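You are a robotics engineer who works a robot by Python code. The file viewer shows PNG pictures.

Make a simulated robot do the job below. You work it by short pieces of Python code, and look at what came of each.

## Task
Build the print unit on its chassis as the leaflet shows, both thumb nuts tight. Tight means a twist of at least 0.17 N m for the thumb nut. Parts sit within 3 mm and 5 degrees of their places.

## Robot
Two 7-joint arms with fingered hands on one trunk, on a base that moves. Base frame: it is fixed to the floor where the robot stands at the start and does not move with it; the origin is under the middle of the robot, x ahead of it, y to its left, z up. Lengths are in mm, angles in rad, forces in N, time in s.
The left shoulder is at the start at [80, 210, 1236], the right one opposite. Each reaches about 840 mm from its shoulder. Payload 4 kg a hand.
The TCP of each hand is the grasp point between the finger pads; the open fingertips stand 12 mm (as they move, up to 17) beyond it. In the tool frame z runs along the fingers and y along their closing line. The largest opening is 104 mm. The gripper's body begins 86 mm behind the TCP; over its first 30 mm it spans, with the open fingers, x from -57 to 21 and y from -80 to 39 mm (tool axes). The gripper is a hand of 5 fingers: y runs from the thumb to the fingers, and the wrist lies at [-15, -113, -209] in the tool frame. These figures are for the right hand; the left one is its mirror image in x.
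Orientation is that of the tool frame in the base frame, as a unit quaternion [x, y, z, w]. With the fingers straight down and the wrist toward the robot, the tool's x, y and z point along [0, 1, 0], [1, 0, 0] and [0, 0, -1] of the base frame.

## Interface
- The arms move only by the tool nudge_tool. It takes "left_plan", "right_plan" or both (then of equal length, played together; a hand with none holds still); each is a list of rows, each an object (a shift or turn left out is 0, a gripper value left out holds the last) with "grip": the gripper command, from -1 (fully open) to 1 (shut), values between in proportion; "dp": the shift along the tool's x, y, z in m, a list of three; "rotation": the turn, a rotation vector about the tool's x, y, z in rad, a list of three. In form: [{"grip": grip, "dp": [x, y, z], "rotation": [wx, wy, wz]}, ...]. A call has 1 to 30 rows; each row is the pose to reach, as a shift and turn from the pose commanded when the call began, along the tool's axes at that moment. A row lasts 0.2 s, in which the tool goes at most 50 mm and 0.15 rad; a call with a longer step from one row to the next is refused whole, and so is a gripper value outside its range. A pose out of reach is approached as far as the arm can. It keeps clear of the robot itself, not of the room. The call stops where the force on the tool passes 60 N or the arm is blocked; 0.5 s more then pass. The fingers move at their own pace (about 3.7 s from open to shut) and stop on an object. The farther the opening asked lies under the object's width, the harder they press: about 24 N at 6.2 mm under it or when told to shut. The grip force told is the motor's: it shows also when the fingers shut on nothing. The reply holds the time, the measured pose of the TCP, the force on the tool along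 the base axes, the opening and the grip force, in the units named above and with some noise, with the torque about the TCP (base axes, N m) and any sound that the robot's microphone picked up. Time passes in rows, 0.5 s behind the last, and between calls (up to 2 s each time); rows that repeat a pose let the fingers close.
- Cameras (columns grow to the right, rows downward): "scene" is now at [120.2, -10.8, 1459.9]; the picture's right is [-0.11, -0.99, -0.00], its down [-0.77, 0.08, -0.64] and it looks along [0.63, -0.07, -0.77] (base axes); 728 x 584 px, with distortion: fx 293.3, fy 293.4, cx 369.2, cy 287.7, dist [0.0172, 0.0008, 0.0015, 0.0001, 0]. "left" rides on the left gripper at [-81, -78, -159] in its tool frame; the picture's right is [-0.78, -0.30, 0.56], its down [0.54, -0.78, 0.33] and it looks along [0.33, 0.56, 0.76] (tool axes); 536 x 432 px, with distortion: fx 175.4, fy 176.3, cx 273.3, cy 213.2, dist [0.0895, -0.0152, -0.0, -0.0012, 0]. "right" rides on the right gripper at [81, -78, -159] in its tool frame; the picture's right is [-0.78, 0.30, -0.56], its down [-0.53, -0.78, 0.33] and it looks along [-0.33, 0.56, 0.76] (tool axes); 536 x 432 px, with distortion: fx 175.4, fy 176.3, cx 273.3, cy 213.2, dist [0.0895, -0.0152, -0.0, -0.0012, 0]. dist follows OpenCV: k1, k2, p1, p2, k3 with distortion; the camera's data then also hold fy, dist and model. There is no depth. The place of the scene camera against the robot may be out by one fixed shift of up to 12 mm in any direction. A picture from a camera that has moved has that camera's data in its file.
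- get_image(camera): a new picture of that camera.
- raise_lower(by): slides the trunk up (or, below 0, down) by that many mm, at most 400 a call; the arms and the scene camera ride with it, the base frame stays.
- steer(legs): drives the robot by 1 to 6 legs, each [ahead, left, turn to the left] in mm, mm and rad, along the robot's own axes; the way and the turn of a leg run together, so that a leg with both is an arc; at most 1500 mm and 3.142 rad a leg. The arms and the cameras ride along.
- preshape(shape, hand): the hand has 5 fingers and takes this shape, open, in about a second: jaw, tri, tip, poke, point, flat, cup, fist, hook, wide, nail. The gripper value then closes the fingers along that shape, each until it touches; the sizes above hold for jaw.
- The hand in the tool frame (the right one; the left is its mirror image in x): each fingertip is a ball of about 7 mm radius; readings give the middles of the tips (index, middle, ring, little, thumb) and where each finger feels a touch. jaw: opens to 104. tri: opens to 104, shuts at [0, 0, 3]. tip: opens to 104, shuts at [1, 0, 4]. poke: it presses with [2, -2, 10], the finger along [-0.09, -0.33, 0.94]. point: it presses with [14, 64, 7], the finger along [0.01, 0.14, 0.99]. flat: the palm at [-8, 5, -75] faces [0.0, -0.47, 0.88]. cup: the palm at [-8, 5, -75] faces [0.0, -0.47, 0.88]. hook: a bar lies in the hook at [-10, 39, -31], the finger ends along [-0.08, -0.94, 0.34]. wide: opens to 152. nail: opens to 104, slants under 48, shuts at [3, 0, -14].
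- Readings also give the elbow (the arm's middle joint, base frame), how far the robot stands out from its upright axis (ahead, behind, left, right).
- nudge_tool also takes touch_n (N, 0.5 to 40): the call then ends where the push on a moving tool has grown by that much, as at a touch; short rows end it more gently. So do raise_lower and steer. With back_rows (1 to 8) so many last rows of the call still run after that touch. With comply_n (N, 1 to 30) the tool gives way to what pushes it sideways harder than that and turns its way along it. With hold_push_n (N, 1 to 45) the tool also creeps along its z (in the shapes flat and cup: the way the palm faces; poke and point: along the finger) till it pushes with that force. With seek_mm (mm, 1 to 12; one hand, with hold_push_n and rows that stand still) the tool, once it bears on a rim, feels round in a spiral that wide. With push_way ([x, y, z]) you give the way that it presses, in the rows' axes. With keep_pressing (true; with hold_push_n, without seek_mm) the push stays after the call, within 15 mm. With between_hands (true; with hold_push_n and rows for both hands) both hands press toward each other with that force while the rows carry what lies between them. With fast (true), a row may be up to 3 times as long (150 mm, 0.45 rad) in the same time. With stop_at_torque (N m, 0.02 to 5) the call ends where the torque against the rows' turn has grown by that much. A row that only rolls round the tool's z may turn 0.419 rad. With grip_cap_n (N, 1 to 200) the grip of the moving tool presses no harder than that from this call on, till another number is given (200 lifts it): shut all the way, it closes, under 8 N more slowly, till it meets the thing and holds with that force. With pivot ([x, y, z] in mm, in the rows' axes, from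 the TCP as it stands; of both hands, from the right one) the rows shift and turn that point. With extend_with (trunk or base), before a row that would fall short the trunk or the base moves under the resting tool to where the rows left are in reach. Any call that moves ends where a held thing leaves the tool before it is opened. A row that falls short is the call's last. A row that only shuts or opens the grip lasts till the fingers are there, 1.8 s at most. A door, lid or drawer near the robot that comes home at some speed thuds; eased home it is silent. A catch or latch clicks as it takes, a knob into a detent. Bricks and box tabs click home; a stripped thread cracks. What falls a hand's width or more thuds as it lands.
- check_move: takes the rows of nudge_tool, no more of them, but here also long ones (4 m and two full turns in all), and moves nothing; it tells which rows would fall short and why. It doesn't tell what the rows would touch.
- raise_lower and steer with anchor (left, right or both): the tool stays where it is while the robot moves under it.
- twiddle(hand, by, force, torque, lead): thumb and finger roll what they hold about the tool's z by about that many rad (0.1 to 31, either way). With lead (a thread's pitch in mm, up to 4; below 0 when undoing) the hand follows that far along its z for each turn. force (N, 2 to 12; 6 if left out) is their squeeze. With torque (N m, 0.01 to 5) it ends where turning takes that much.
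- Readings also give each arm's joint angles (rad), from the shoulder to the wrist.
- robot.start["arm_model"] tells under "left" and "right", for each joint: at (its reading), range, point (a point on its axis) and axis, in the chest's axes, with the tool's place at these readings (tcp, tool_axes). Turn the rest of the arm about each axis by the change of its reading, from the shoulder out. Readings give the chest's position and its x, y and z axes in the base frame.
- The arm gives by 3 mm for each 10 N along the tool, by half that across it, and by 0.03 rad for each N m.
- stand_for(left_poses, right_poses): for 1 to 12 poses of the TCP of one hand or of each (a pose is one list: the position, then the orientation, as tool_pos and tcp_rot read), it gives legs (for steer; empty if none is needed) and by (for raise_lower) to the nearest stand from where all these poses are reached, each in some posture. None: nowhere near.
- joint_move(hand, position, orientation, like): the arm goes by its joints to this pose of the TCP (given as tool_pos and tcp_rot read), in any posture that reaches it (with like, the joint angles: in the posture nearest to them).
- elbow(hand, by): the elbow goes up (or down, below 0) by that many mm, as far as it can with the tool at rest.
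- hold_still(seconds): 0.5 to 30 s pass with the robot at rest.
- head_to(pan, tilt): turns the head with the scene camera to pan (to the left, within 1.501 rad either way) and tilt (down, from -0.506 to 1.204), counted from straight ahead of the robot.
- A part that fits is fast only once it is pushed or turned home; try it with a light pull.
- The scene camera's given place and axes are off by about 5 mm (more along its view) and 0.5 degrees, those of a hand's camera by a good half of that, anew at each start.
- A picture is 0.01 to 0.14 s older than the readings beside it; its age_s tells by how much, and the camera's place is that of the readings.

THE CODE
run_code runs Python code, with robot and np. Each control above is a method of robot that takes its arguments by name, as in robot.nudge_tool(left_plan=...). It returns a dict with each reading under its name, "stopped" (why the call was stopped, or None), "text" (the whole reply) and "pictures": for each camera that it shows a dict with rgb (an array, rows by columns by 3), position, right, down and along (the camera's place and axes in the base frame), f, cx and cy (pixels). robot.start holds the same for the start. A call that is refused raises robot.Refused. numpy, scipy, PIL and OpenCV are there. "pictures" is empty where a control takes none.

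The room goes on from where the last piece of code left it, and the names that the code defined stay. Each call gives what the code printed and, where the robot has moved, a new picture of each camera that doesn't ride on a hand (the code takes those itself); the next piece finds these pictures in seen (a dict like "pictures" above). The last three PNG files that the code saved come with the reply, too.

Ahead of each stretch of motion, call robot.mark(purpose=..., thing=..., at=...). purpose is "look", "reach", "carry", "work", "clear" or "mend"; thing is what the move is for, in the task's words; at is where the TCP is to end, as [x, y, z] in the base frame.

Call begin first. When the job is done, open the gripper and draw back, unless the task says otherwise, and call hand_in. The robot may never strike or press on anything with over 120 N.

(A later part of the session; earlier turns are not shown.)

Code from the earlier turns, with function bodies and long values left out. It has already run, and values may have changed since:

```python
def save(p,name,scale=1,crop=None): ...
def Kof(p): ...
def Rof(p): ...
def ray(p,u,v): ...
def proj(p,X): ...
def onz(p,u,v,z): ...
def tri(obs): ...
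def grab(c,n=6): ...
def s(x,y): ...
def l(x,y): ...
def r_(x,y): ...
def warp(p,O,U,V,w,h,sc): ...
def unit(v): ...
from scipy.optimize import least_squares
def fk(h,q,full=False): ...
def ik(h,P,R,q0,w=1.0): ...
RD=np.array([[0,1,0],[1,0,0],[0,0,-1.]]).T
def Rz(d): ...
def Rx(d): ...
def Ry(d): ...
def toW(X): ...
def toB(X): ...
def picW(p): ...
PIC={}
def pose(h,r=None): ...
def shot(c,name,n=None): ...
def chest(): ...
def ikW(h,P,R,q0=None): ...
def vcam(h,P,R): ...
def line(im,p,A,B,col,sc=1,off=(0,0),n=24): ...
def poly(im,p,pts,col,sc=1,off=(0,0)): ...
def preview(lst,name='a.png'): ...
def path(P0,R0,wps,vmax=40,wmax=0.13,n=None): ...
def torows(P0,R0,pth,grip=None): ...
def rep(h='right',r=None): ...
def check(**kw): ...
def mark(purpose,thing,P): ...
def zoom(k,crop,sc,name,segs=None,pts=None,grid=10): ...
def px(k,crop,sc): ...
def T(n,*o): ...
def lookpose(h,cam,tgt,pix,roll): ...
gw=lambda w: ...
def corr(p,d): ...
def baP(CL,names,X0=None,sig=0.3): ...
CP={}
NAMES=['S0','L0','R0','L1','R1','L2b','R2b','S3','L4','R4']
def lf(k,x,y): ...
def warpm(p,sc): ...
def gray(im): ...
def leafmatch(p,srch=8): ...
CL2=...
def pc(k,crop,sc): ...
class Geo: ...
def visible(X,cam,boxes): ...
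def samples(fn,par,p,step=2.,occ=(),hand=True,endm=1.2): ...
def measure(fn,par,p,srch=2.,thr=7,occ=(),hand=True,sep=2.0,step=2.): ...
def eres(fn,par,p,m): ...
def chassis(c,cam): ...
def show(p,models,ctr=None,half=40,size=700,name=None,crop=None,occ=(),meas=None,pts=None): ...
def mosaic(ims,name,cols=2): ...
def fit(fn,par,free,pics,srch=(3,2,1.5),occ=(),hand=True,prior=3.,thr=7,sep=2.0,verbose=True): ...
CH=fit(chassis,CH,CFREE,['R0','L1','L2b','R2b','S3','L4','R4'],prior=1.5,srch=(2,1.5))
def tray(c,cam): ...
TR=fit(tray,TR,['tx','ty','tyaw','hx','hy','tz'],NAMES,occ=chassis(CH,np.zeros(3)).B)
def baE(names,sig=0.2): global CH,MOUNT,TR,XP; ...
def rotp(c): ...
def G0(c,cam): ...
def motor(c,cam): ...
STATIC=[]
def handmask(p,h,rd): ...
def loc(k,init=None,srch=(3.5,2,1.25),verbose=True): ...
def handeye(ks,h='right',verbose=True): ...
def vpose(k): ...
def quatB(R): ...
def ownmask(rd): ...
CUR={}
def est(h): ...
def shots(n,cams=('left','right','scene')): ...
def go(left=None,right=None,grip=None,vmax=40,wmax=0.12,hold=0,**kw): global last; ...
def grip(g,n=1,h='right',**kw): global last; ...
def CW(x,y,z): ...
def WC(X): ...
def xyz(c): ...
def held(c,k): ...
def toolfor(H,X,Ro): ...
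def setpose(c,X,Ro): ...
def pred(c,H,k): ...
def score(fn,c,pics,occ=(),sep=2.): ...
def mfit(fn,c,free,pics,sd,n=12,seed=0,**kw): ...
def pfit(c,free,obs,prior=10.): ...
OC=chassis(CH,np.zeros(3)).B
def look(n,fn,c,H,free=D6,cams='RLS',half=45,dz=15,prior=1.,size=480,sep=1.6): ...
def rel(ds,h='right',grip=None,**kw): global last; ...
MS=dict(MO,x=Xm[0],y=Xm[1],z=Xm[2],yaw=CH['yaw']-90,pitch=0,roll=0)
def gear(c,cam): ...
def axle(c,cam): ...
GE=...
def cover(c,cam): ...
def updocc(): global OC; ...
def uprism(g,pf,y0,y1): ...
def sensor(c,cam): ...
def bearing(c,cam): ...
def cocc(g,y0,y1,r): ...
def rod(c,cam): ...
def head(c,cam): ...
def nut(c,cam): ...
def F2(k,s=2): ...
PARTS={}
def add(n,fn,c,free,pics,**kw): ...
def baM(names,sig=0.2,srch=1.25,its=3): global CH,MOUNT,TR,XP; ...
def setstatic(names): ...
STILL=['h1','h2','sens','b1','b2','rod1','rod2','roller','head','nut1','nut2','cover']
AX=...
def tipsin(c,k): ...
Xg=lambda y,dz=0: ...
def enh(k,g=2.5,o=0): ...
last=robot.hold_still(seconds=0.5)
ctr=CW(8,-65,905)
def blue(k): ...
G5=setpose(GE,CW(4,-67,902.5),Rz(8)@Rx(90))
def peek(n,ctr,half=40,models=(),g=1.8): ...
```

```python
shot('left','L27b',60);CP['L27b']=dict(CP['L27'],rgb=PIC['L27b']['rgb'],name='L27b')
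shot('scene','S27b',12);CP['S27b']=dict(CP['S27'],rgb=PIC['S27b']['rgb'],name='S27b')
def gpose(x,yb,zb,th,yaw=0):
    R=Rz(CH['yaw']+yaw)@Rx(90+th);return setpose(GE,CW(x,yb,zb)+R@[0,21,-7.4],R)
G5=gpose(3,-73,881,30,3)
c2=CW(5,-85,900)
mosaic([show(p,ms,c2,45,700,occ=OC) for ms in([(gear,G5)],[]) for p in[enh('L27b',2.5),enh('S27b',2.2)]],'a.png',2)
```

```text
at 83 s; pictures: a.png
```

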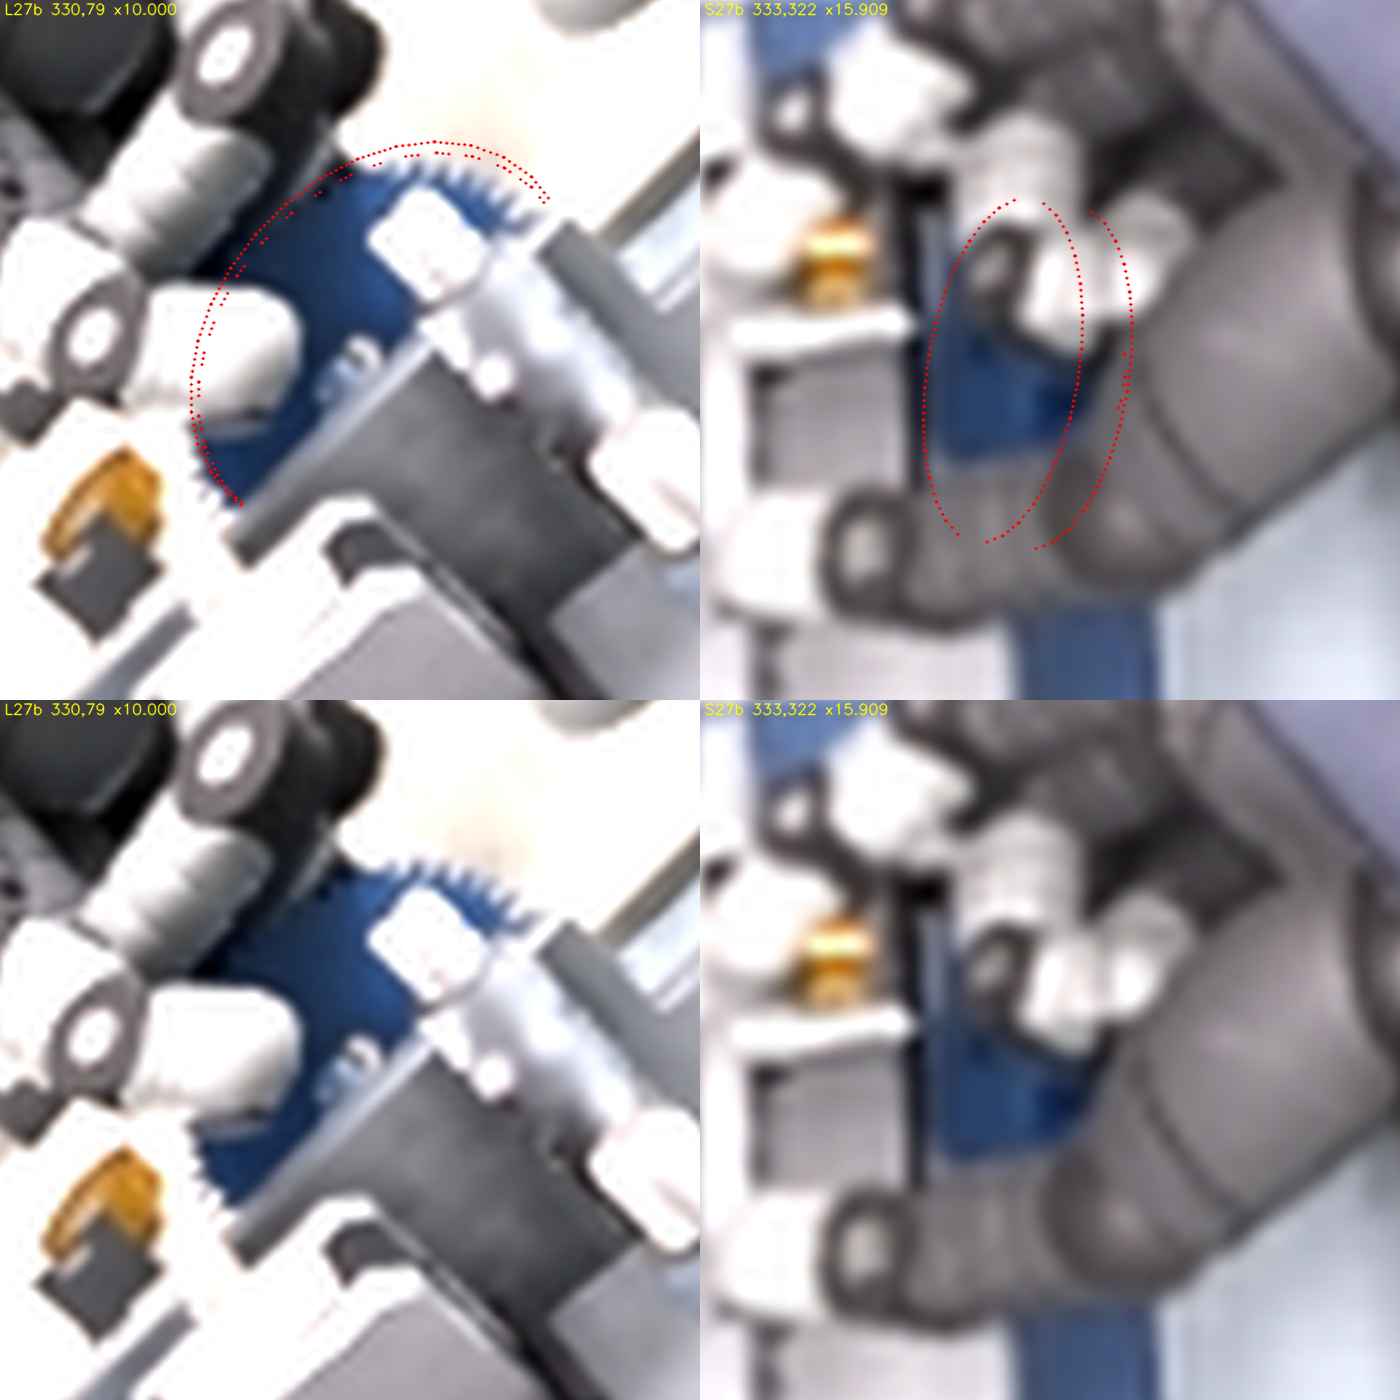

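```python
def ontool(o,k,ax,val):
    P,R=vpose(k);c=R.T@(o[0]['position']-P);d=R.T@ray(*o);return (c+d*(val-c[ax])/d[ax]).round(1)
a_=pc('L4',(275,87),14.583)
for (x,y),v in zip([(205,525),(110,590),(20,600)],[30,28,22]): print(ontool(a_(x,y),'R4',1,v))
a_=pc('L9',(292,81),6.604);print('mid DIP',ontool(a_(100,142),'R9',0,-2),'mid PIP',ontool(a_(32,318),'R9',0,-2))
def gp2(c,cam): return gear(gpose(c['x'],c['yb'],c['zb'],c['th'],c['yw']),cam)
a_=pc('L27b',(330,79),10);b_=pc('S27b',(333,322),15.909)
sil=[a_(388,160),a_(440,160),a_(488,175),a_(535,218),a_(188,440),a_(200,485)]
def f(x,zb):
    g=gpose(x[0],x[1],zb,x[2],x[3]);an=np.linspace(0,2*np.pi,720);U=proj(CP['L27b'],xyz(g)+23*np.c_[np.cos(an),np.sin(an),0*an]@rotp(g).T)
    return np.r_[[np.linalg.norm(U-o[1:],axis=1).min() for o in sil],proj(CP['S27b'],xyz(g))[0]-b_(378,402)[1:],x[3]/20]
for zb in(881,878,874):
    s=least_squares(f,[3,-73,45,0],args=(zb,));print(zb,s.x.round(1),s.fun.round(1),WC(xyz(gpose(s.x[0],s.x[1],zb,s.x[2],s.x[3]))))
P_,R_=vpose('R5')
mosaic([show(enh('L5',2.5),[],P_+R_@[-15,15,-30],48,700),show(enh('L21b',2),[],vpose('R21')[0]+[0,-20,10],55,700),show(enh('L9',2.5),[],vpose('R9')[0]+[0,10,25],45,700),show(enh('S21',2),[],vpose('R21')[0]+[0,-30,10],60,700)],'a.png')
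```

```text
[-20.4  30.  -23.6]
[-36.9  28.  -29.6]
[-48.9  22.  -39.5]
mid DIP [ -2.   -2.4 -39.6] mid PIP [ -2.   23.6 -30. ]
881 [  3.5 -76.3  49.6   6.7] [ 0.6  0.1  0.5  0.2  0.   0.7 -0.  -2.6  0.3] [  4.806 -87.412 900.248]
878 [  4.1 -80.4  37.9   6.8] [ 0.3  0.1  0.3  0.2  0.1  0.8 -0.  -2.3  0.3] [  4.895 -87.391 899.118]
874 [  5.  -89.4  17.5   2.8] [ 0.9  0.5  0.1  0.3  0.8  1.2  0.6 -1.8  0.1] [  4.996 -88.597 896.253]
at 83 s; pictures: a.png
```

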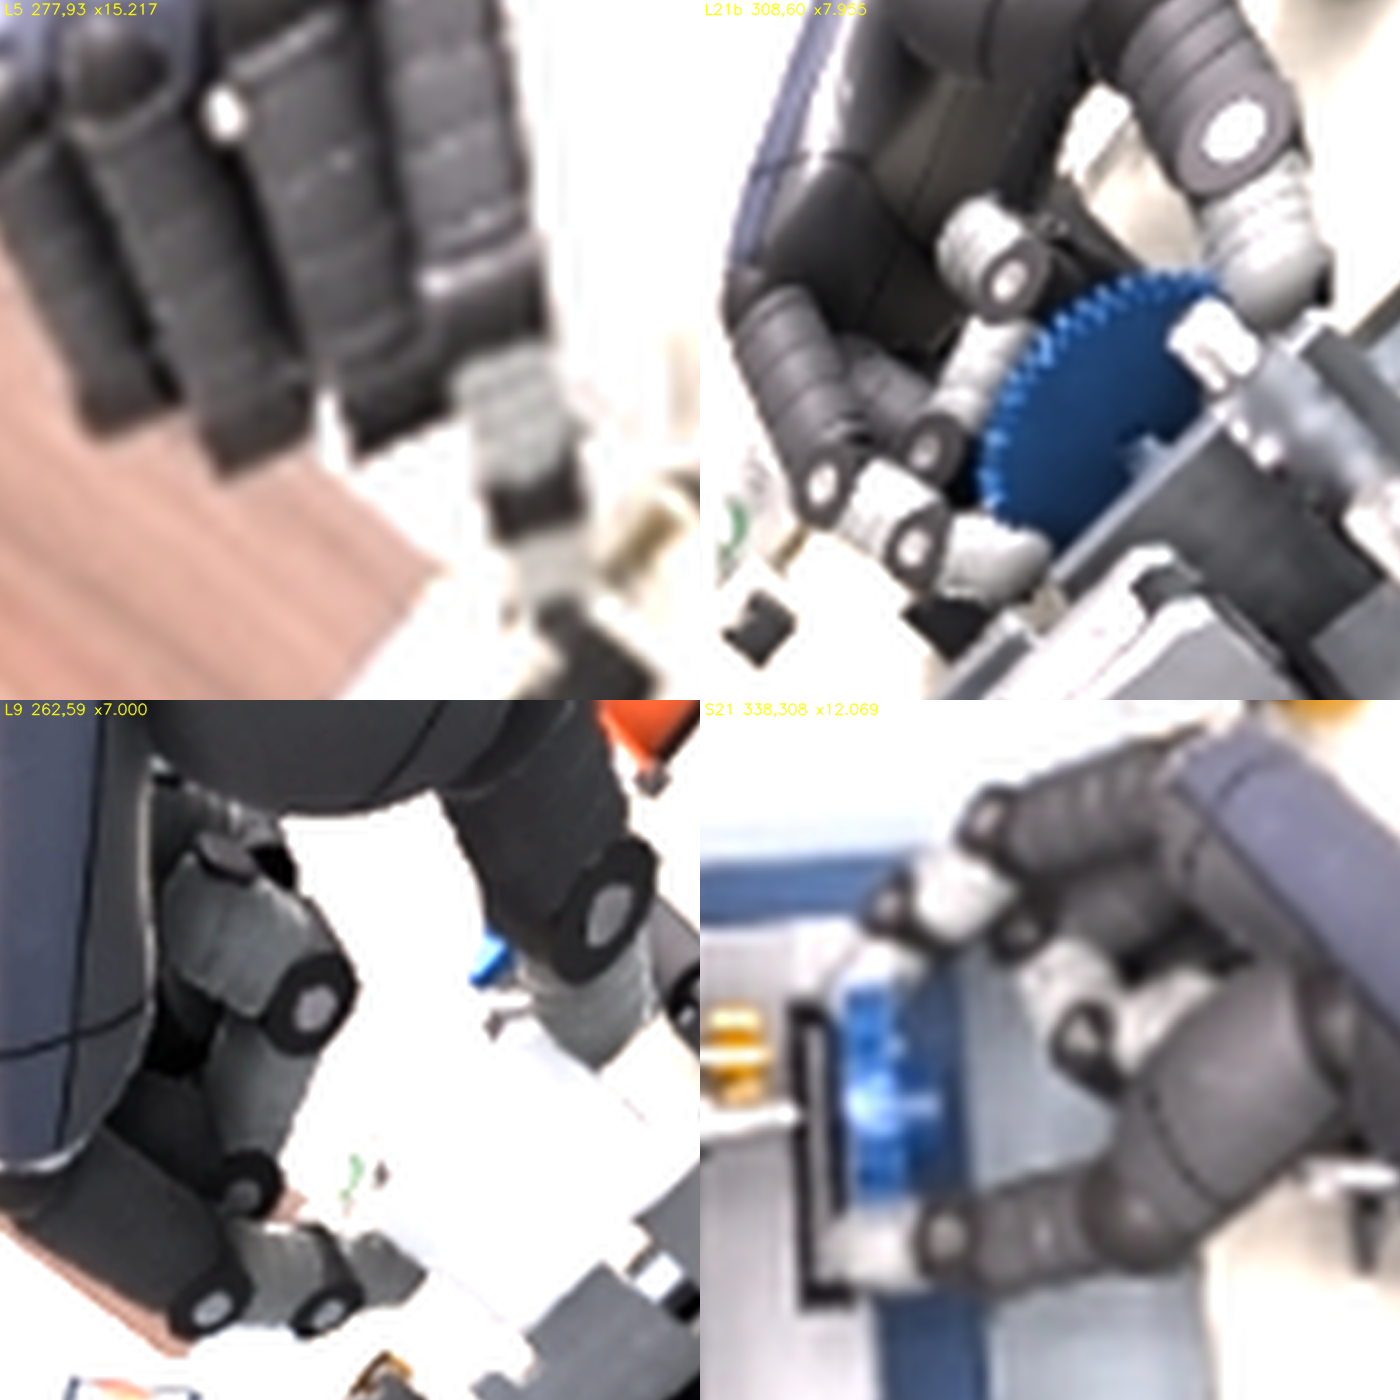

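```python
P0,R0_=est('right');Rg=Rz(CH['yaw'])@Rx(40)@RD
mark('mend','blue gear',CW(5,-100,935))
go(right=[(P0+[0,-5,-2.5],R0_),(P0+[2,-14,0],R0_),(CW(4,-92,942),Rg)],vmax=6,wmax=.05,grip=gw(56),grip_cap_n=200,hold=2)
peek(28,CW(5,-95,885),55,[],1.2)
```

```text
right t 85.1 P [  2.  -88.4 944.9] rot [-0.71 -0.35 39.94] F [ 0.  -0.1  0. ] M [-0.02 -0.02 -0.01] w 56.6 gf 0.0 stop None
    right_mean force [-0.18, -0.01, 0.38]
    right joints allow a turn about the tool's z of [1.047, -3.665]
L28 d [-0.2  0.1 -1.3 -1.   1.4  1.1] sd [0.17 0.09 0.11] leaf 12 edges [420, 54, 64, 8, 8, 37, 4, 2, 41, 7, 19, 20] med 0.31
R28 d [ 0.9  2.6  0.9 -0.1  0.5 -0.5] sd [0.13 0.15 0.07] leaf 27 edges [316, 21, 55, 7, 62, 21, 8, 42] med 0.32
S28 d [-0.2 -0.5  0.6 -0.4 -0.1  0.1] sd [0.55 0.57 0.23] leaf 40 edges [167, 47, 26, 3, 7, 2, 8, 16, 23] med 0.24
vpose [  2.45 -89.38 943.06] [-0.69 -0.39 39.98] minus reading [ 0.46 -0.98 -1.84]
touch []
tips [[38.5, -90.0, 939.8], [0.6, -129.4, 974.2], [-3.4, -146.7, 969.7], [-4.2, -161.0, 967.7], [-32.0, -90.3, 940.8]] [[0.4, 35.0, 4.5], [-7.8, -2.9, -47.2], [-23.9, -6.9, -54.8], [-36.2, -7.6, -62.5], [0.6, -35.5, 3.6]]
at 85 s; pictures: scene, a.png
```

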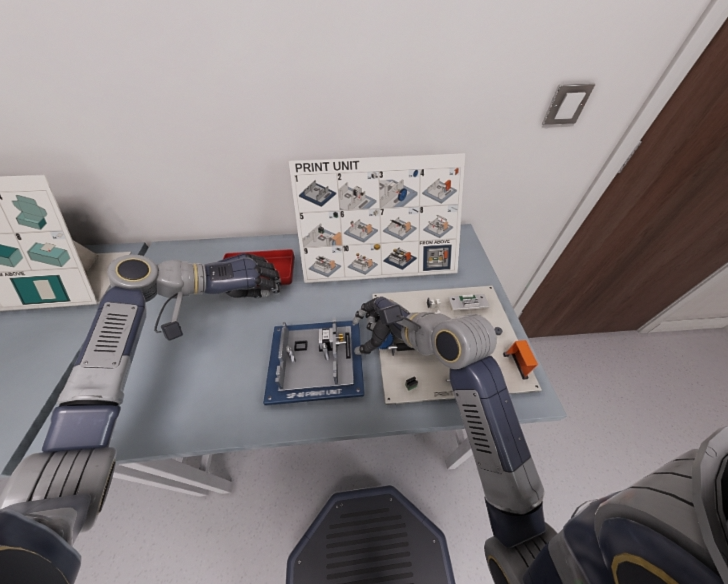

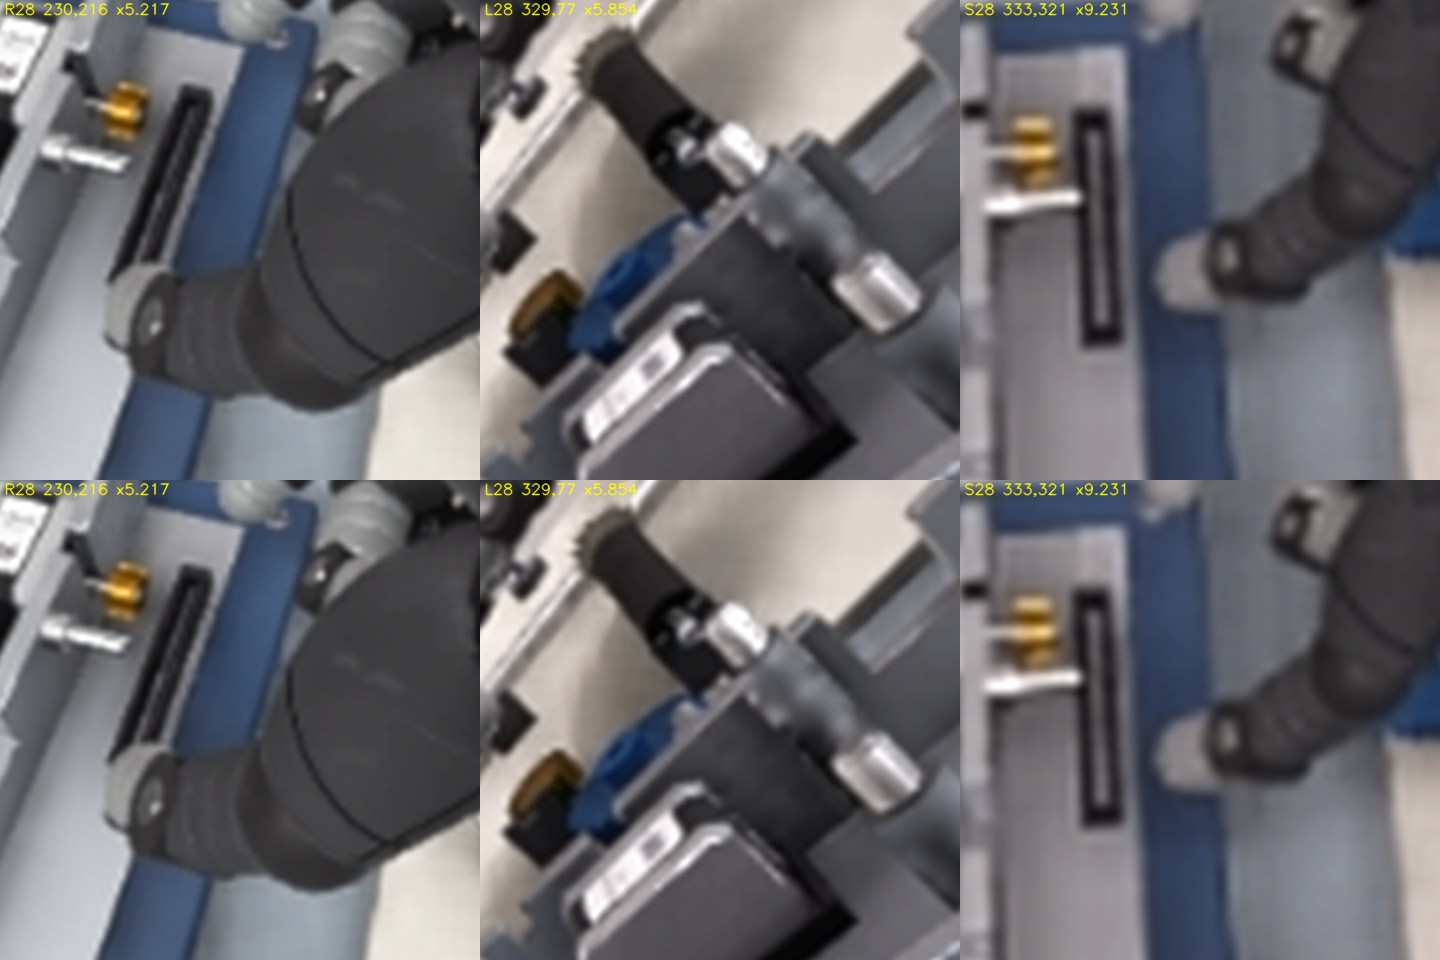

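```python
X=onz(*pc('L28',(329,77),5.854)(618-480,268),879.7);print(X)
Rg=Rz(-10)@Rx(-35)@RD
w=[(X+[0,10,75],Rg)];check(right=w)
mark('mend','blue gear',X)
go(right=[(X+[-10,40,85],Rz(-3)@Rx(15)@RD)]+w,vmax=20,wmax=.11,hold=1)
peek(29,X,55,[(gear,dict(GE,x=X[0],y=X[1],z=865.2))]+[PARTS[m][:2] for m in('roller','nut2')],1.2)
save(PIC['R29'],'r.png',2)
```

```text
[  26.309 -147.138  879.7  ]
every row is in reach
right fingertips at the last pose, as now bent (base frame): [[687.0, -38.0, 951.0], [666.0, 1.0, 998.0], [658.0, -5.0, 1014.0], [654.0, -9.0, 1026.0], [626.0, -1.0, 952.0]]
right t 88.0 P [  28.4 -137.4  956.8] rot [ -8.38   5.6  -34.72] F [-0.5  0.1 -0.1] M [-0.01  0.03  0.  ] w 56.6 gf 0.0 stop None
    right joints allow a turn about the tool's z of [1.396, -2.967]
L29 d [-0.3 -0.1 -1.3 -1.   1.6  1.2] sd [0.18 0.09 0.11] leaf 12 edges [397, 60, 64, 8, 16, 39, 3, 5, 42, 8, 17, 21, 9] med 0.34
R29 d [ 1.3 -1.3 -1.4  3.7 -6.3  2.8] sd [0.08 0.07 0.04] leaf 24 edges [457, 45, 180, 59, 34, 28, 27, 23] med 0.44
S29 d [ 0.  -0.3  0.5 -0.1 -0.1  0.5] sd [0.61 0.56 0.24] leaf 40 edges [58, 41, 4, 6, 7, 4, 42, 23, 14, 18, 23] med 0.22
vpose [  27.46 -135.09  956.96] [ -8.35   5.65 -34.2 ] minus reading [-0.94  2.26  0.16]
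touch []
tips [[63.2, -146.5, 953.1], [29.5, -118.0, 1000.2], [24.1, -126.1, 1015.6], [22.4, -131.7, 1029.0], [-6.2, -134.3, 953.6]] [[0.4, 35.0, 4.5], [-7.8, -2.9, -47.2], [-23.9, -6.9, -54.8], [-36.2, -7.6, -62.5], [0.6, -35.5, 3.6]]
at 88 s; pictures: scene, a.png, r.png
```

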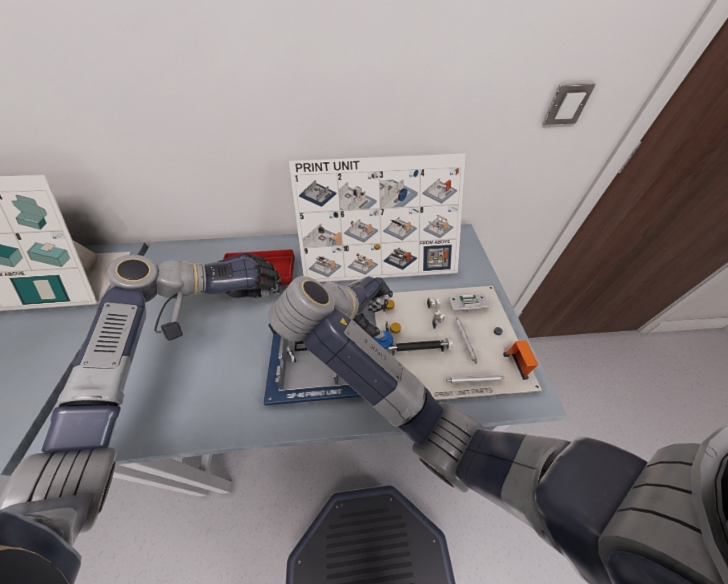

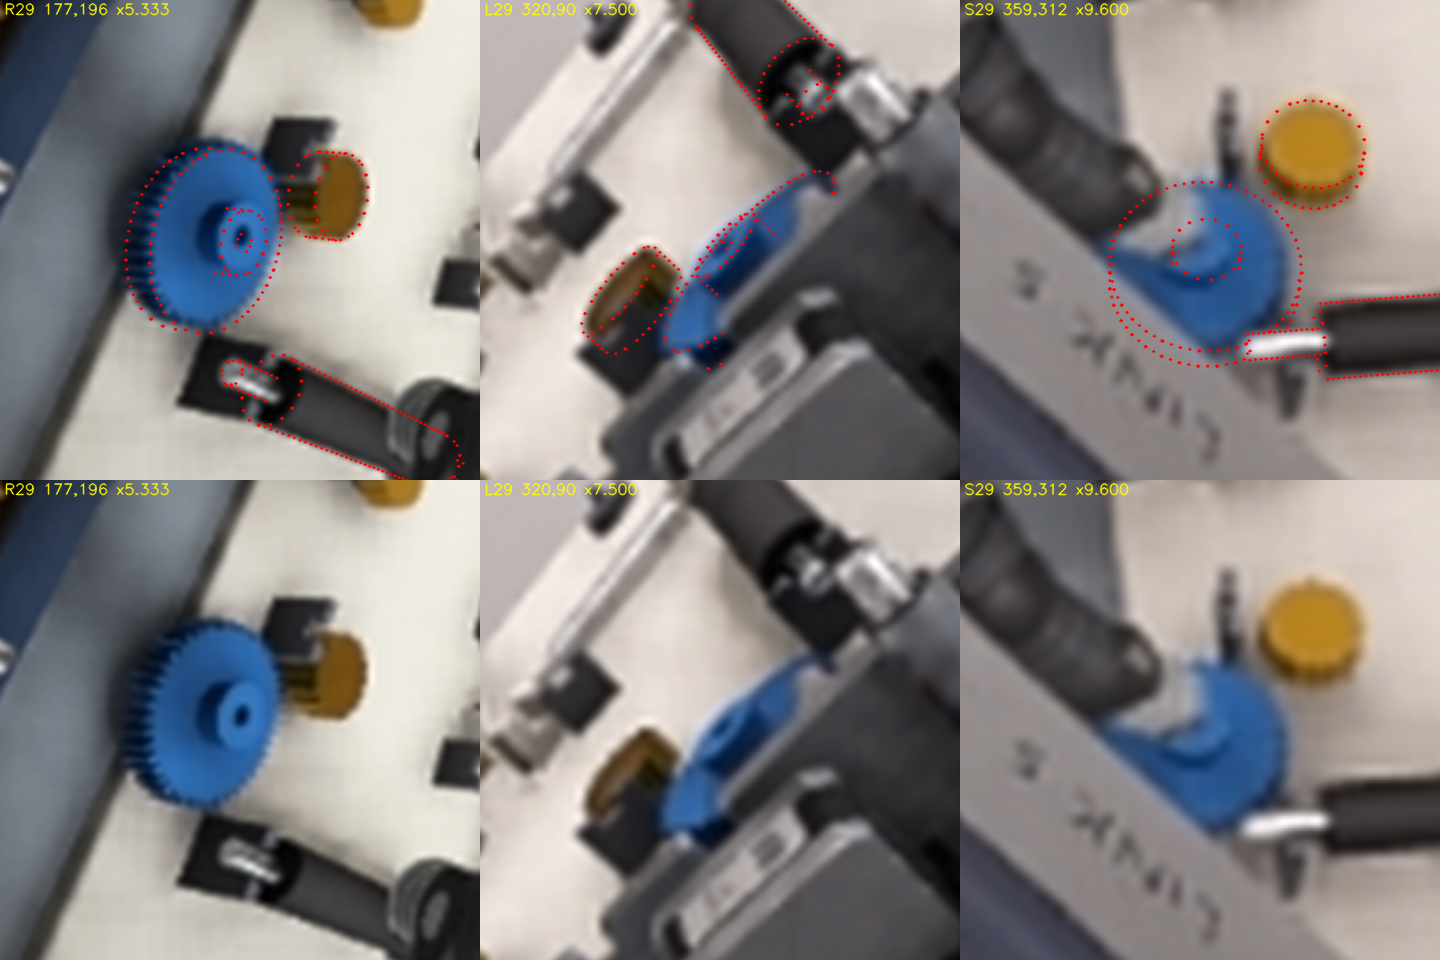

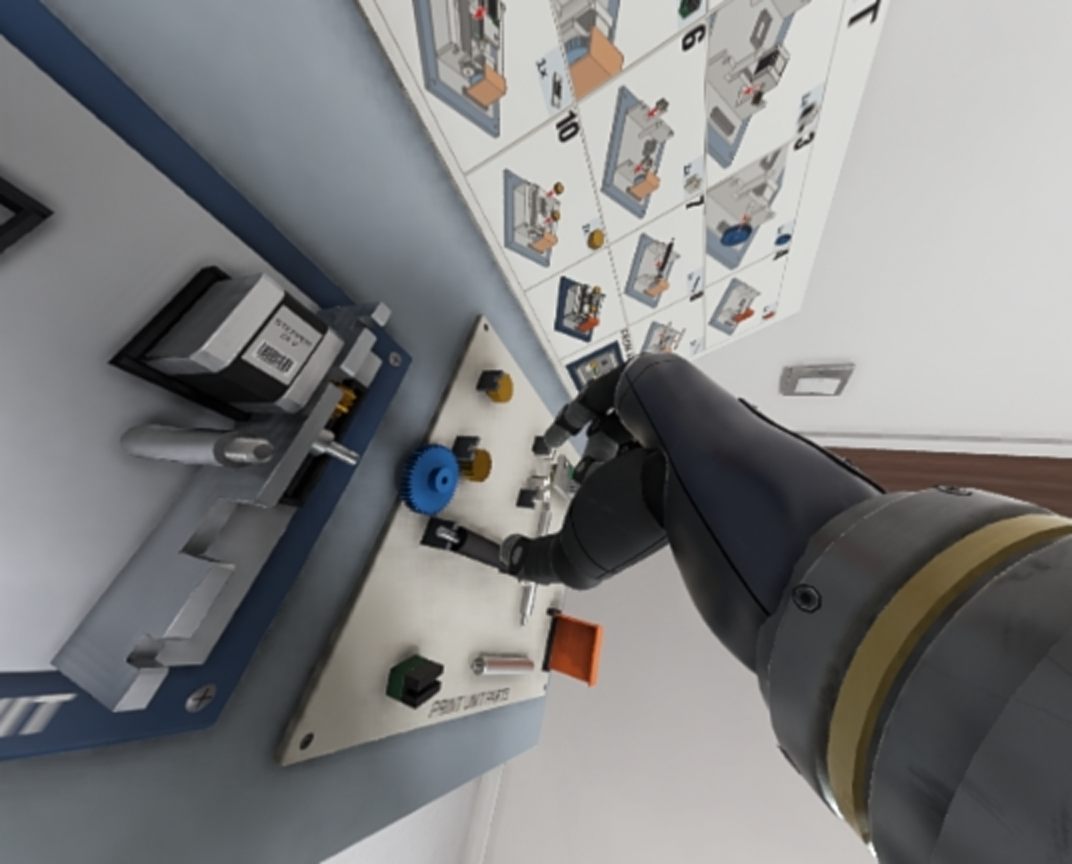

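```python
MS2=fit(motor,MS,['x','y','z','l','w'],['R29','L29','R28','R21'],occ=chassis(CH,np.zeros(3)).B,srch=(2,1.25));MS.update(MS2);updocc()
sv=STATIC[:];STATIC[:]=sv[1:];loc('R29',init=[-1,0,-.7,-1,1,-.5],srch=(2,1.25));STATIC[:]=sv;CP['R29']['mask']=ownmask(last)
CUR['right']=(last['clock'],)+vpose('R29');print(CUR['right'][1]-pose('right')[0])
G2=fit(gear,dict(GE,x=27.5,y=-144,z=865.2,pitch=0,roll=0),['x','y','z','pitch','roll'],['R29','L29','L28'],occ=OC,srch=(2,1.25),prior=1.5,sep=1.6)
mosaic([show(k,[(gear,G2),(tray,TR)],xyz(G2),40,480,occ=OC) for k in['R29','L29','S29']],'a.png',3)
show('R29',[(chassis,CH),(motor,MS),(axle,AX)],crop=(0,100,220,380),size=1000,name='b.png',occ=OC);
```

```text
x=30.16(0.05) y=-19.06(0.04) z=873.27(0.08) l=29.87(0.07) w=35.11(0.12)
[('R29', 179, 0.21), ('L29', 66, 0.24), ('R28', 55, 0.13), ('R21', 56, 0.16)]
R29 d [ 1.2 -1.5 -1.4  3.2 -6.1  2.5] sd [0.09 0.07 0.04] leaf 24 edges [483, 45, 59, 33, 28, 27, 23] med 0.42
[-0.892  2.348  0.169]
x=27.08(0.16) y=-143.80(0.44) z=866.50(0.31) pitch=-0.09(0.47) roll=0.76(0.43)
[('R29', 59, 0.13), ('L29', 24, 0.2), ('L28', 23, 0.17)]
at 88 s; pictures: a.png, b.png
```

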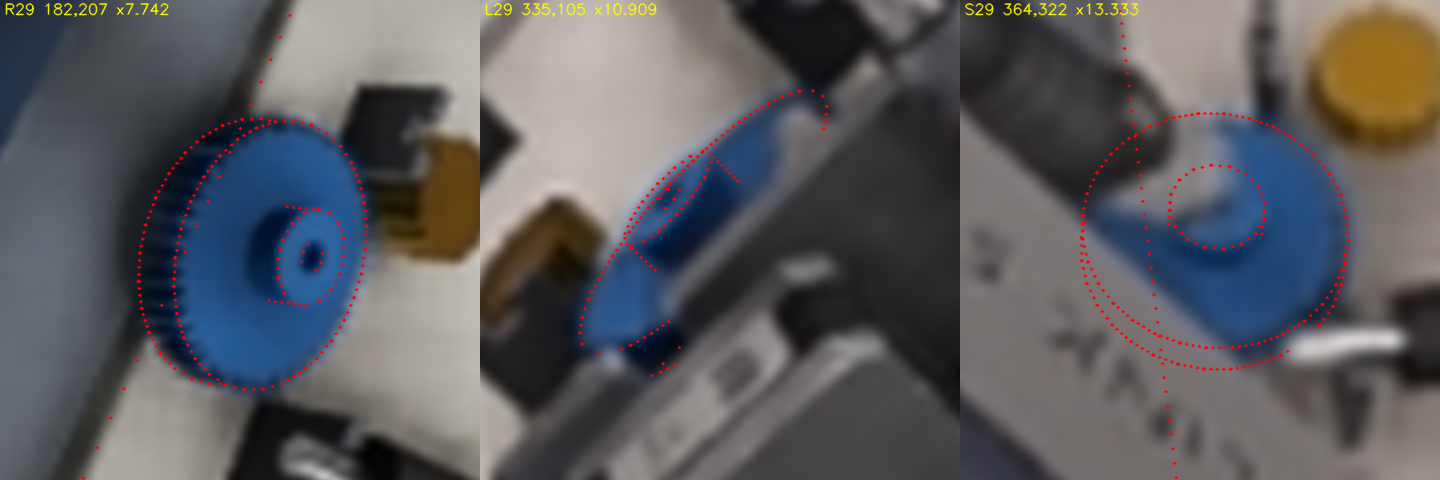

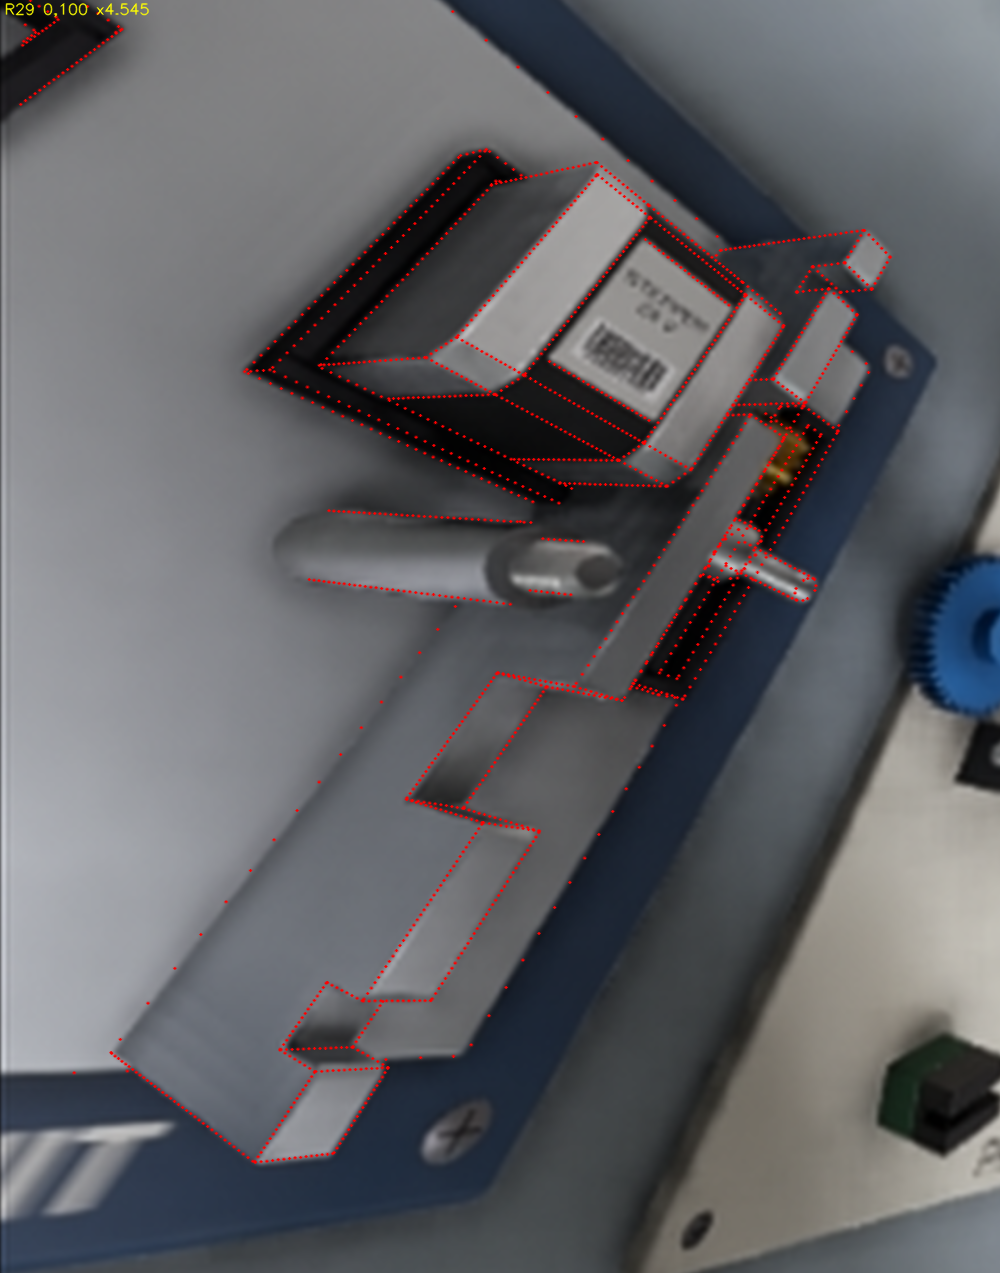

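```python
PARTS.pop('gear',None)
def occonly(c,cam):
    g=motor(c,cam);g.S=[((0,0,5),(0,0,5.01))];return g
PARTS['mocc']=(occonly,MS,[])
CL2['cFR']+=[pc('R29',(0,100),4.545)(897,360)];CL2['cNR']+=[pc('R29',(0,100),4.545)(458,1131),F2('R21')(517,699)];CL2['cNL'].append(F2('R21')(285,609));CL2['tNL']+=[pc('R29',(0,100),4.545)(697,1230),F2('R21')(646,847)];CL2['tFL']+=[F2('R29')(486,327),F2('R21')(689,353)]
N2=NAMES+['R5','L5','R6','R9','R15','R18','R21','R28','R29']
baM(N2,srch=1.5);baM(N2);print()
for m in['chassis','tray','cover']: print(m,{k:round(float(PARTS[m][1][k]),2) for k in PARTS[m][2]})
HE2=handeye(['R0','R2b','R4','R5','R6','R9','R15','R18','R21','R28','R29']);print(HE2[0])
```

```text
[[ 0.711  0.347 -3.783  0.28   4.904 -2.231]
 [-0.427  3.514 -1.298 -2.843  1.014 -0.346]
 [ 0.337 -1.291  0.175  3.508  3.148  5.55 ]]
S0 [ 0.7  0.1 -0.5 -0.1 -0.2  0.2] 0.2 | L0 [ 0.5 -0.  -1.3  0.8 -0.2  1.2] 0.21 | R0 [ 1.   0.6 -0.3 -0.9  0.1 -0.4] 0.21 | L1 [ 1.2 -0.   0.4 -1.1 -1.1 -0.7] 0.22 | R1 [ 1.9  1.9 -0.1  1.3 -0.7  0.6] 0.2 | L2b [-1.1 -0.2  1.  -0.1 -0.7 -0.3] 0.28 | R2b [-0.4 -0.3  0.9 -0.1  1.  -1.1] 0.27 | S3 [-0.7 -0.1  0.5  0.3  0.4  0.1] 0.23 | L4 [-0.4  1.2  0.   0.3  0.2 -0.5] 0.32 | R4 [ 0.7  0.   0.3 -0.6 -1.6  0.2] 0.23 | R5 [-0.4 -0.3 -0.3 -0.2 -0.1  0.5] 0.3 | L5 [ 0.  -0.9 -0.6  0.2  2.5  0. ] 0.31 | R6 [-0.6 -0.4  0.6  0.4  1.2  1.2] 0.27 | R9 [-1.4 -0.1 -0.8 -1.4  1.1 -0.5] 0.29 | R15 [-1.2 -1.2 -0.2  0.4  1.9 -0.7] 0.29 | R18 [-1.9 -1.1 -0.8 -0.7  1.2 -1.1] 0.25 | R21 [ 0.7  1.7  1.1 -0.8 -0.5 -0.2] 0.28 | R28 [ 0.9  2.2  0.8 -0.7  1.2 -0.6] 0.27 | R29 [ 0.6 -1.9 -1.3  2.9 -4.7  2.1] 0.29 | [[ 0.767  0.318 -3.752  0.209  5.047 -2.222]
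 [-0.446  3.637 -1.269 -2.82   0.967 -0.344]
 [ 0.505 -1.191  0.131  3.489  3.092  5.543]]
S0 [ 0.7  0.1 -0.6 -0.1 -0.2  0.2] 0.19 | L0 [ 0.5  0.  -1.4  0.9 -0.2  1.2] 0.19 | R0 [ 1.   0.7 -0.3 -0.9  0.3 -0.4] 0.21 | L1 [ 1.1 -0.1  0.4 -1.2 -0.9 -0.7] 0.22 | R1 [ 2.   1.9 -0.1  1.3 -0.6  0.6] 0.2 | L2b [-1.1 -0.2  1.  -0.2 -0.8 -0.4] 0.28 | R2b [-0.3 -0.3  0.9 -0.1  0.9 -1.2] 0.26 | S3 [-0.7 -0.1  0.6  0.3  0.3  0.1] 0.22 | L4 [-0.4  1.3  0.   0.3  0.2 -0.6] 0.31 | R4 [ 0.7  0.1  0.3 -0.5 -1.6  0.1] 0.22 | R5 [-0.5 -0.4 -0.4 -0.2 -0.1  0.6] 0.28 | L5 [ 0.  -0.9 -0.6  0.2  2.5  0. ] 0.29 | R6 [-0.8 -0.4  0.5  0.4  1.2  1.2] 0.27 | R9 [-1.5 -0.1 -0.8 -1.4  1.1 -0.5] 0.29 | R15 [-1.3 -1.2 -0.1  0.3  2.  -0.8] 0.29 | R18 [-1.9 -1.1 -0.7 -0.6  1.3 -0.9] 0.25 | R21 [ 0.9  1.6  1.  -0.9 -0.6 -0.2] 0.26 | R28 [ 1.   2.2  0.8 -0.7  1.1 -0.6] 0.26 | R29 [ 0.6 -2.  -1.3  2.9 -4.7  2. ] 0.28 | 
chassis {'x': -0.01, 'y': 3.8, 'yaw': -0.7, 'px': 69.54, 'py': 76.25, 'zf': 873.16, 'zw': 913.02, 'wx': 67.57, 'ro': -44.23, 'ri': -38.16, 'li': 65.97, 'lo': 72.05, 'b0': -34.96, 'b1': -17.91, 'bz': 894.97, 'n0': -59.5, 'n1': -53.51, 'f0': 53.41, 'f1': 59.45, 'nz': 904.67, 'fz': 904.97, 'm0': 26.59, 'm1': 33.56, 'mz': 886.46, 'mx0': 9.26, 'mx1': 51.48, 'my0': -41.13, 'my1': -4.31, 'zs': 880.22, 'th': 3.02, 'sx0': 15.23, 'sx1': 36.28, 'sy0': 22.43, 'sy1': 49.58, 'cx0': -12.85, 'cx1': 48.16, 'cy0': -72.37, 'cy1': -63.08, 'zc': 880.37, 'sx': -7.34, 'syr': -22.01, 'syl': 49.89, 'sr': 4.87, 'sr2': 3.02}
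tray {'tx': 24.71, 'ty': -293.23, 'tyaw': -0.73, 'hx': 139.97, 'hy': 160.01, 'tz': 864.44}
cover {'x': -61.81, 'y': -428.55, 'yaw': -0.61, 'l': 53.89, 'h': 61.91, 'w': 22.42}
R0 [  78.35  -82.32 -159.44] [0. 0. 0.] [269.4 241. ]
R2b [  78.41  -81.39 -159.72] [ 1.5  3.  -0.2] [269.6 241.8]
R4 [  79.7   -80.68 -158.36] [1.5 2.6 0.7] [270.9 242.6]
R5 [  82.    -81.53 -158.84] [-1.5  1.   0.6] [272.  243.4]
R6 [  79.68  -80.74 -157.26] [-1.1  2.2  1.5] [271.1 242.6]
R9 [  82.58  -82.13 -158.59] [-1.1 -0.4  1.2] [272.5 242.9]
R15 [  81.89  -82.06 -158.68] [-0.3 -0.3 -1.1] [272.1 242.8]
R18 [  82.5   -81.84 -158.5 ] [2.3 2.4 0.9] [273.2 242.8]
R21 [  77.49  -80.3  -158.89] [0.7 0.5 1.2] [268.5 242. ]
R28 [  78.24  -80.93 -158.23] [-0.1  1.7  0.5] [269.7 241.9]
R29 [  81.22  -82.27 -160.7 ] [ 2.6  8.6 -0.6] [272.3 242.7]
[  80.187  -81.471 -158.837]
at 88 s; pictures: none, as the robot has not moved
```

```python
PARTS.pop('mocc');TZ=TR['tz']+.1
for m in['h1','h2','sens','b1','b2','cover']:
    c=PARTS[m][1];dz=c['z']-TZ;c['z']=TZ
    for k in('h','d','g'):
        if k in c: c[k]+=dz
HE=(np.array([79.4,-81.4,-159.0]),HE2[1])
CB=chassis(CH,np.zeros(3)).B
MS['z']-=.6;setstatic(STILL);loc('L29');loc('L21');CP['L21b']=dict(CP['L21'],rgb=PIC['L21b']['rgb'],name='L21b')
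MS.update(fit(motor,MS,['x','y','z'],['R29','L29','R28','R21'],occ=CB,srch=(1.25,)));updocc()
AX=fit(axle,dict(AX,z=907.9),['x','z','y1','y2','r','R'],['R2b','R0','L2b','L1','R4','R5','S3','R6','R21','L21b','L4','L5','R28','R29'],srch=(1.25,1),sep=1.2,occ=CB,prior=1,thr=5)
G2=fit(gear,dict(G2,z=TZ+.5,pitch=0,roll=0),['x','y','z'],['R29','L29'],occ=OC,srch=(2,1.25),prior=1.5,sep=1.6)
CUR['right']=(last['clock'],vpose('R29')[0],pose('right')[1])
Rg=Rz(0)@Rx(-31)@RD;PIN=np.array([0,-.6,3.3]);Pg=np.array([G2['x'],G2['y'],TZ+8])-Rg@PIN
go(right=[(Pg+[0,0,40],Rg),(Pg+[0,0,12],Rg)],vmax=14,grip=gw(52),hold=2);print(Pg)
shots(30)
G2=fit(gear,G2,['x','y','z'],['R30','R29','L29'],occ=OC,srch=(1.25,),prior=1.5,sep=1.6)
t=tipsin(G2,'R30')
mosaic([show(k,[(gear,G2)],xyz(G2)+[0,0,8],50,700,pts=t) for k in ['R30','L30']],'a.png',2)
```

```text
L29 d [-0.2  0.1 -1.1 -0.9  1.9  1.1] sd [0.17 0.1  0.11] leaf 12 edges [395, 60, 66, 8, 16, 38, 3, 6, 41, 8, 17, 20, 9] med 0.34
L21 d [-0.2  0.1 -0.  -0.7  0.6  1.5] sd [0.17 0.1  0.11] leaf 12 edges [408, 51, 66, 8, 36, 4, 12, 6, 20, 2] med 0.32
x=30.12(0.04) y=-19.07(0.04) z=872.60(0.08)
[('R29', 177, 0.23), ('L29', 66, 0.27), ('R28', 54, 0.15), ('R21', 56, 0.18)]
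x=7.76(0.06) z=907.77(0.11) y1=-50.00(0.11) y2=-64.28(0.15) r=2.22(0.06) R=4.88(0.09)
[('R2b', 21, 0.23), ('R0', 25, 0.17), ('L2b', 24, 0.21), ('L1', 17, 0.25), ('R4', 15, 0.13), ('R5', 22, 0.16), ('S3', 8, 0.4), ('R6', 17, 0.12), ('R21', 24, 0.16), ('L21b', 12, 0.16), ('L4', 9, 0.09), ('L5', 8, 0.22), ('R28', 18, 0.25), ('R29', 31, 0.18)]
x=26.98(0.15) y=-144.32(0.44) z=865.82(0.35)
[('R29', 59, 0.13), ('L29', 27, 0.21)]
right t 89.8 P [  27.2 -144.   889.5] rot [ -0.13   0.26 -31.04] F [-0.8  0.1 -0.4] M [-0.    0.03 -0.04] w 50.2 gf 0.0 stop None
    right_mean force [0.35, 0.54, -0.18]
    right_touch [None, None, None, None, [-7.1, -32.9, 6.3]]
    right joints allow a turn about the tool's z of [2.094, -3.142]
[  27.581 -142.617  875.371]
L30 d [-0.   0.2 -1.3 -1.   1.5  1.2] sd [0.18 0.11 0.12] leaf 12 edges [382, 37, 67, 3, 3, 40, 1, 10, 2, 17, 14] med 0.35
R30 d [-1.3 -0.8  0.4 -1.5  2.1  0. ] sd [0.03 0.04 0.02] leaf 22 edges [519, 48, 200, 86, 16, 18] med 0.46
S30 d [-0.3 -0.4  0.7 -0.1 -0.   0.2] sd [0.64 0.59 0.24] leaf 40 edges [51, 43, 3, 4, 6, 4, 48, 24, 10, 18, 23] med 0.22
vpose [  26.59 -142.18  887.94] [ -0.09   0.23 -31.1 ] minus reading [-0.65  1.79 -1.56]
x=27.00(0.14) y=-144.32(0.33) z=865.84(0.24)
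[('R30', 57, 0.15), ('R29', 58, 0.14), ('L29', 29, 0.21)]
tips in part frame [[32.1, 0.2, 18.6], [-34.9, 1.0, 20.3]]
at 90 s; pictures: scene, a.png
```

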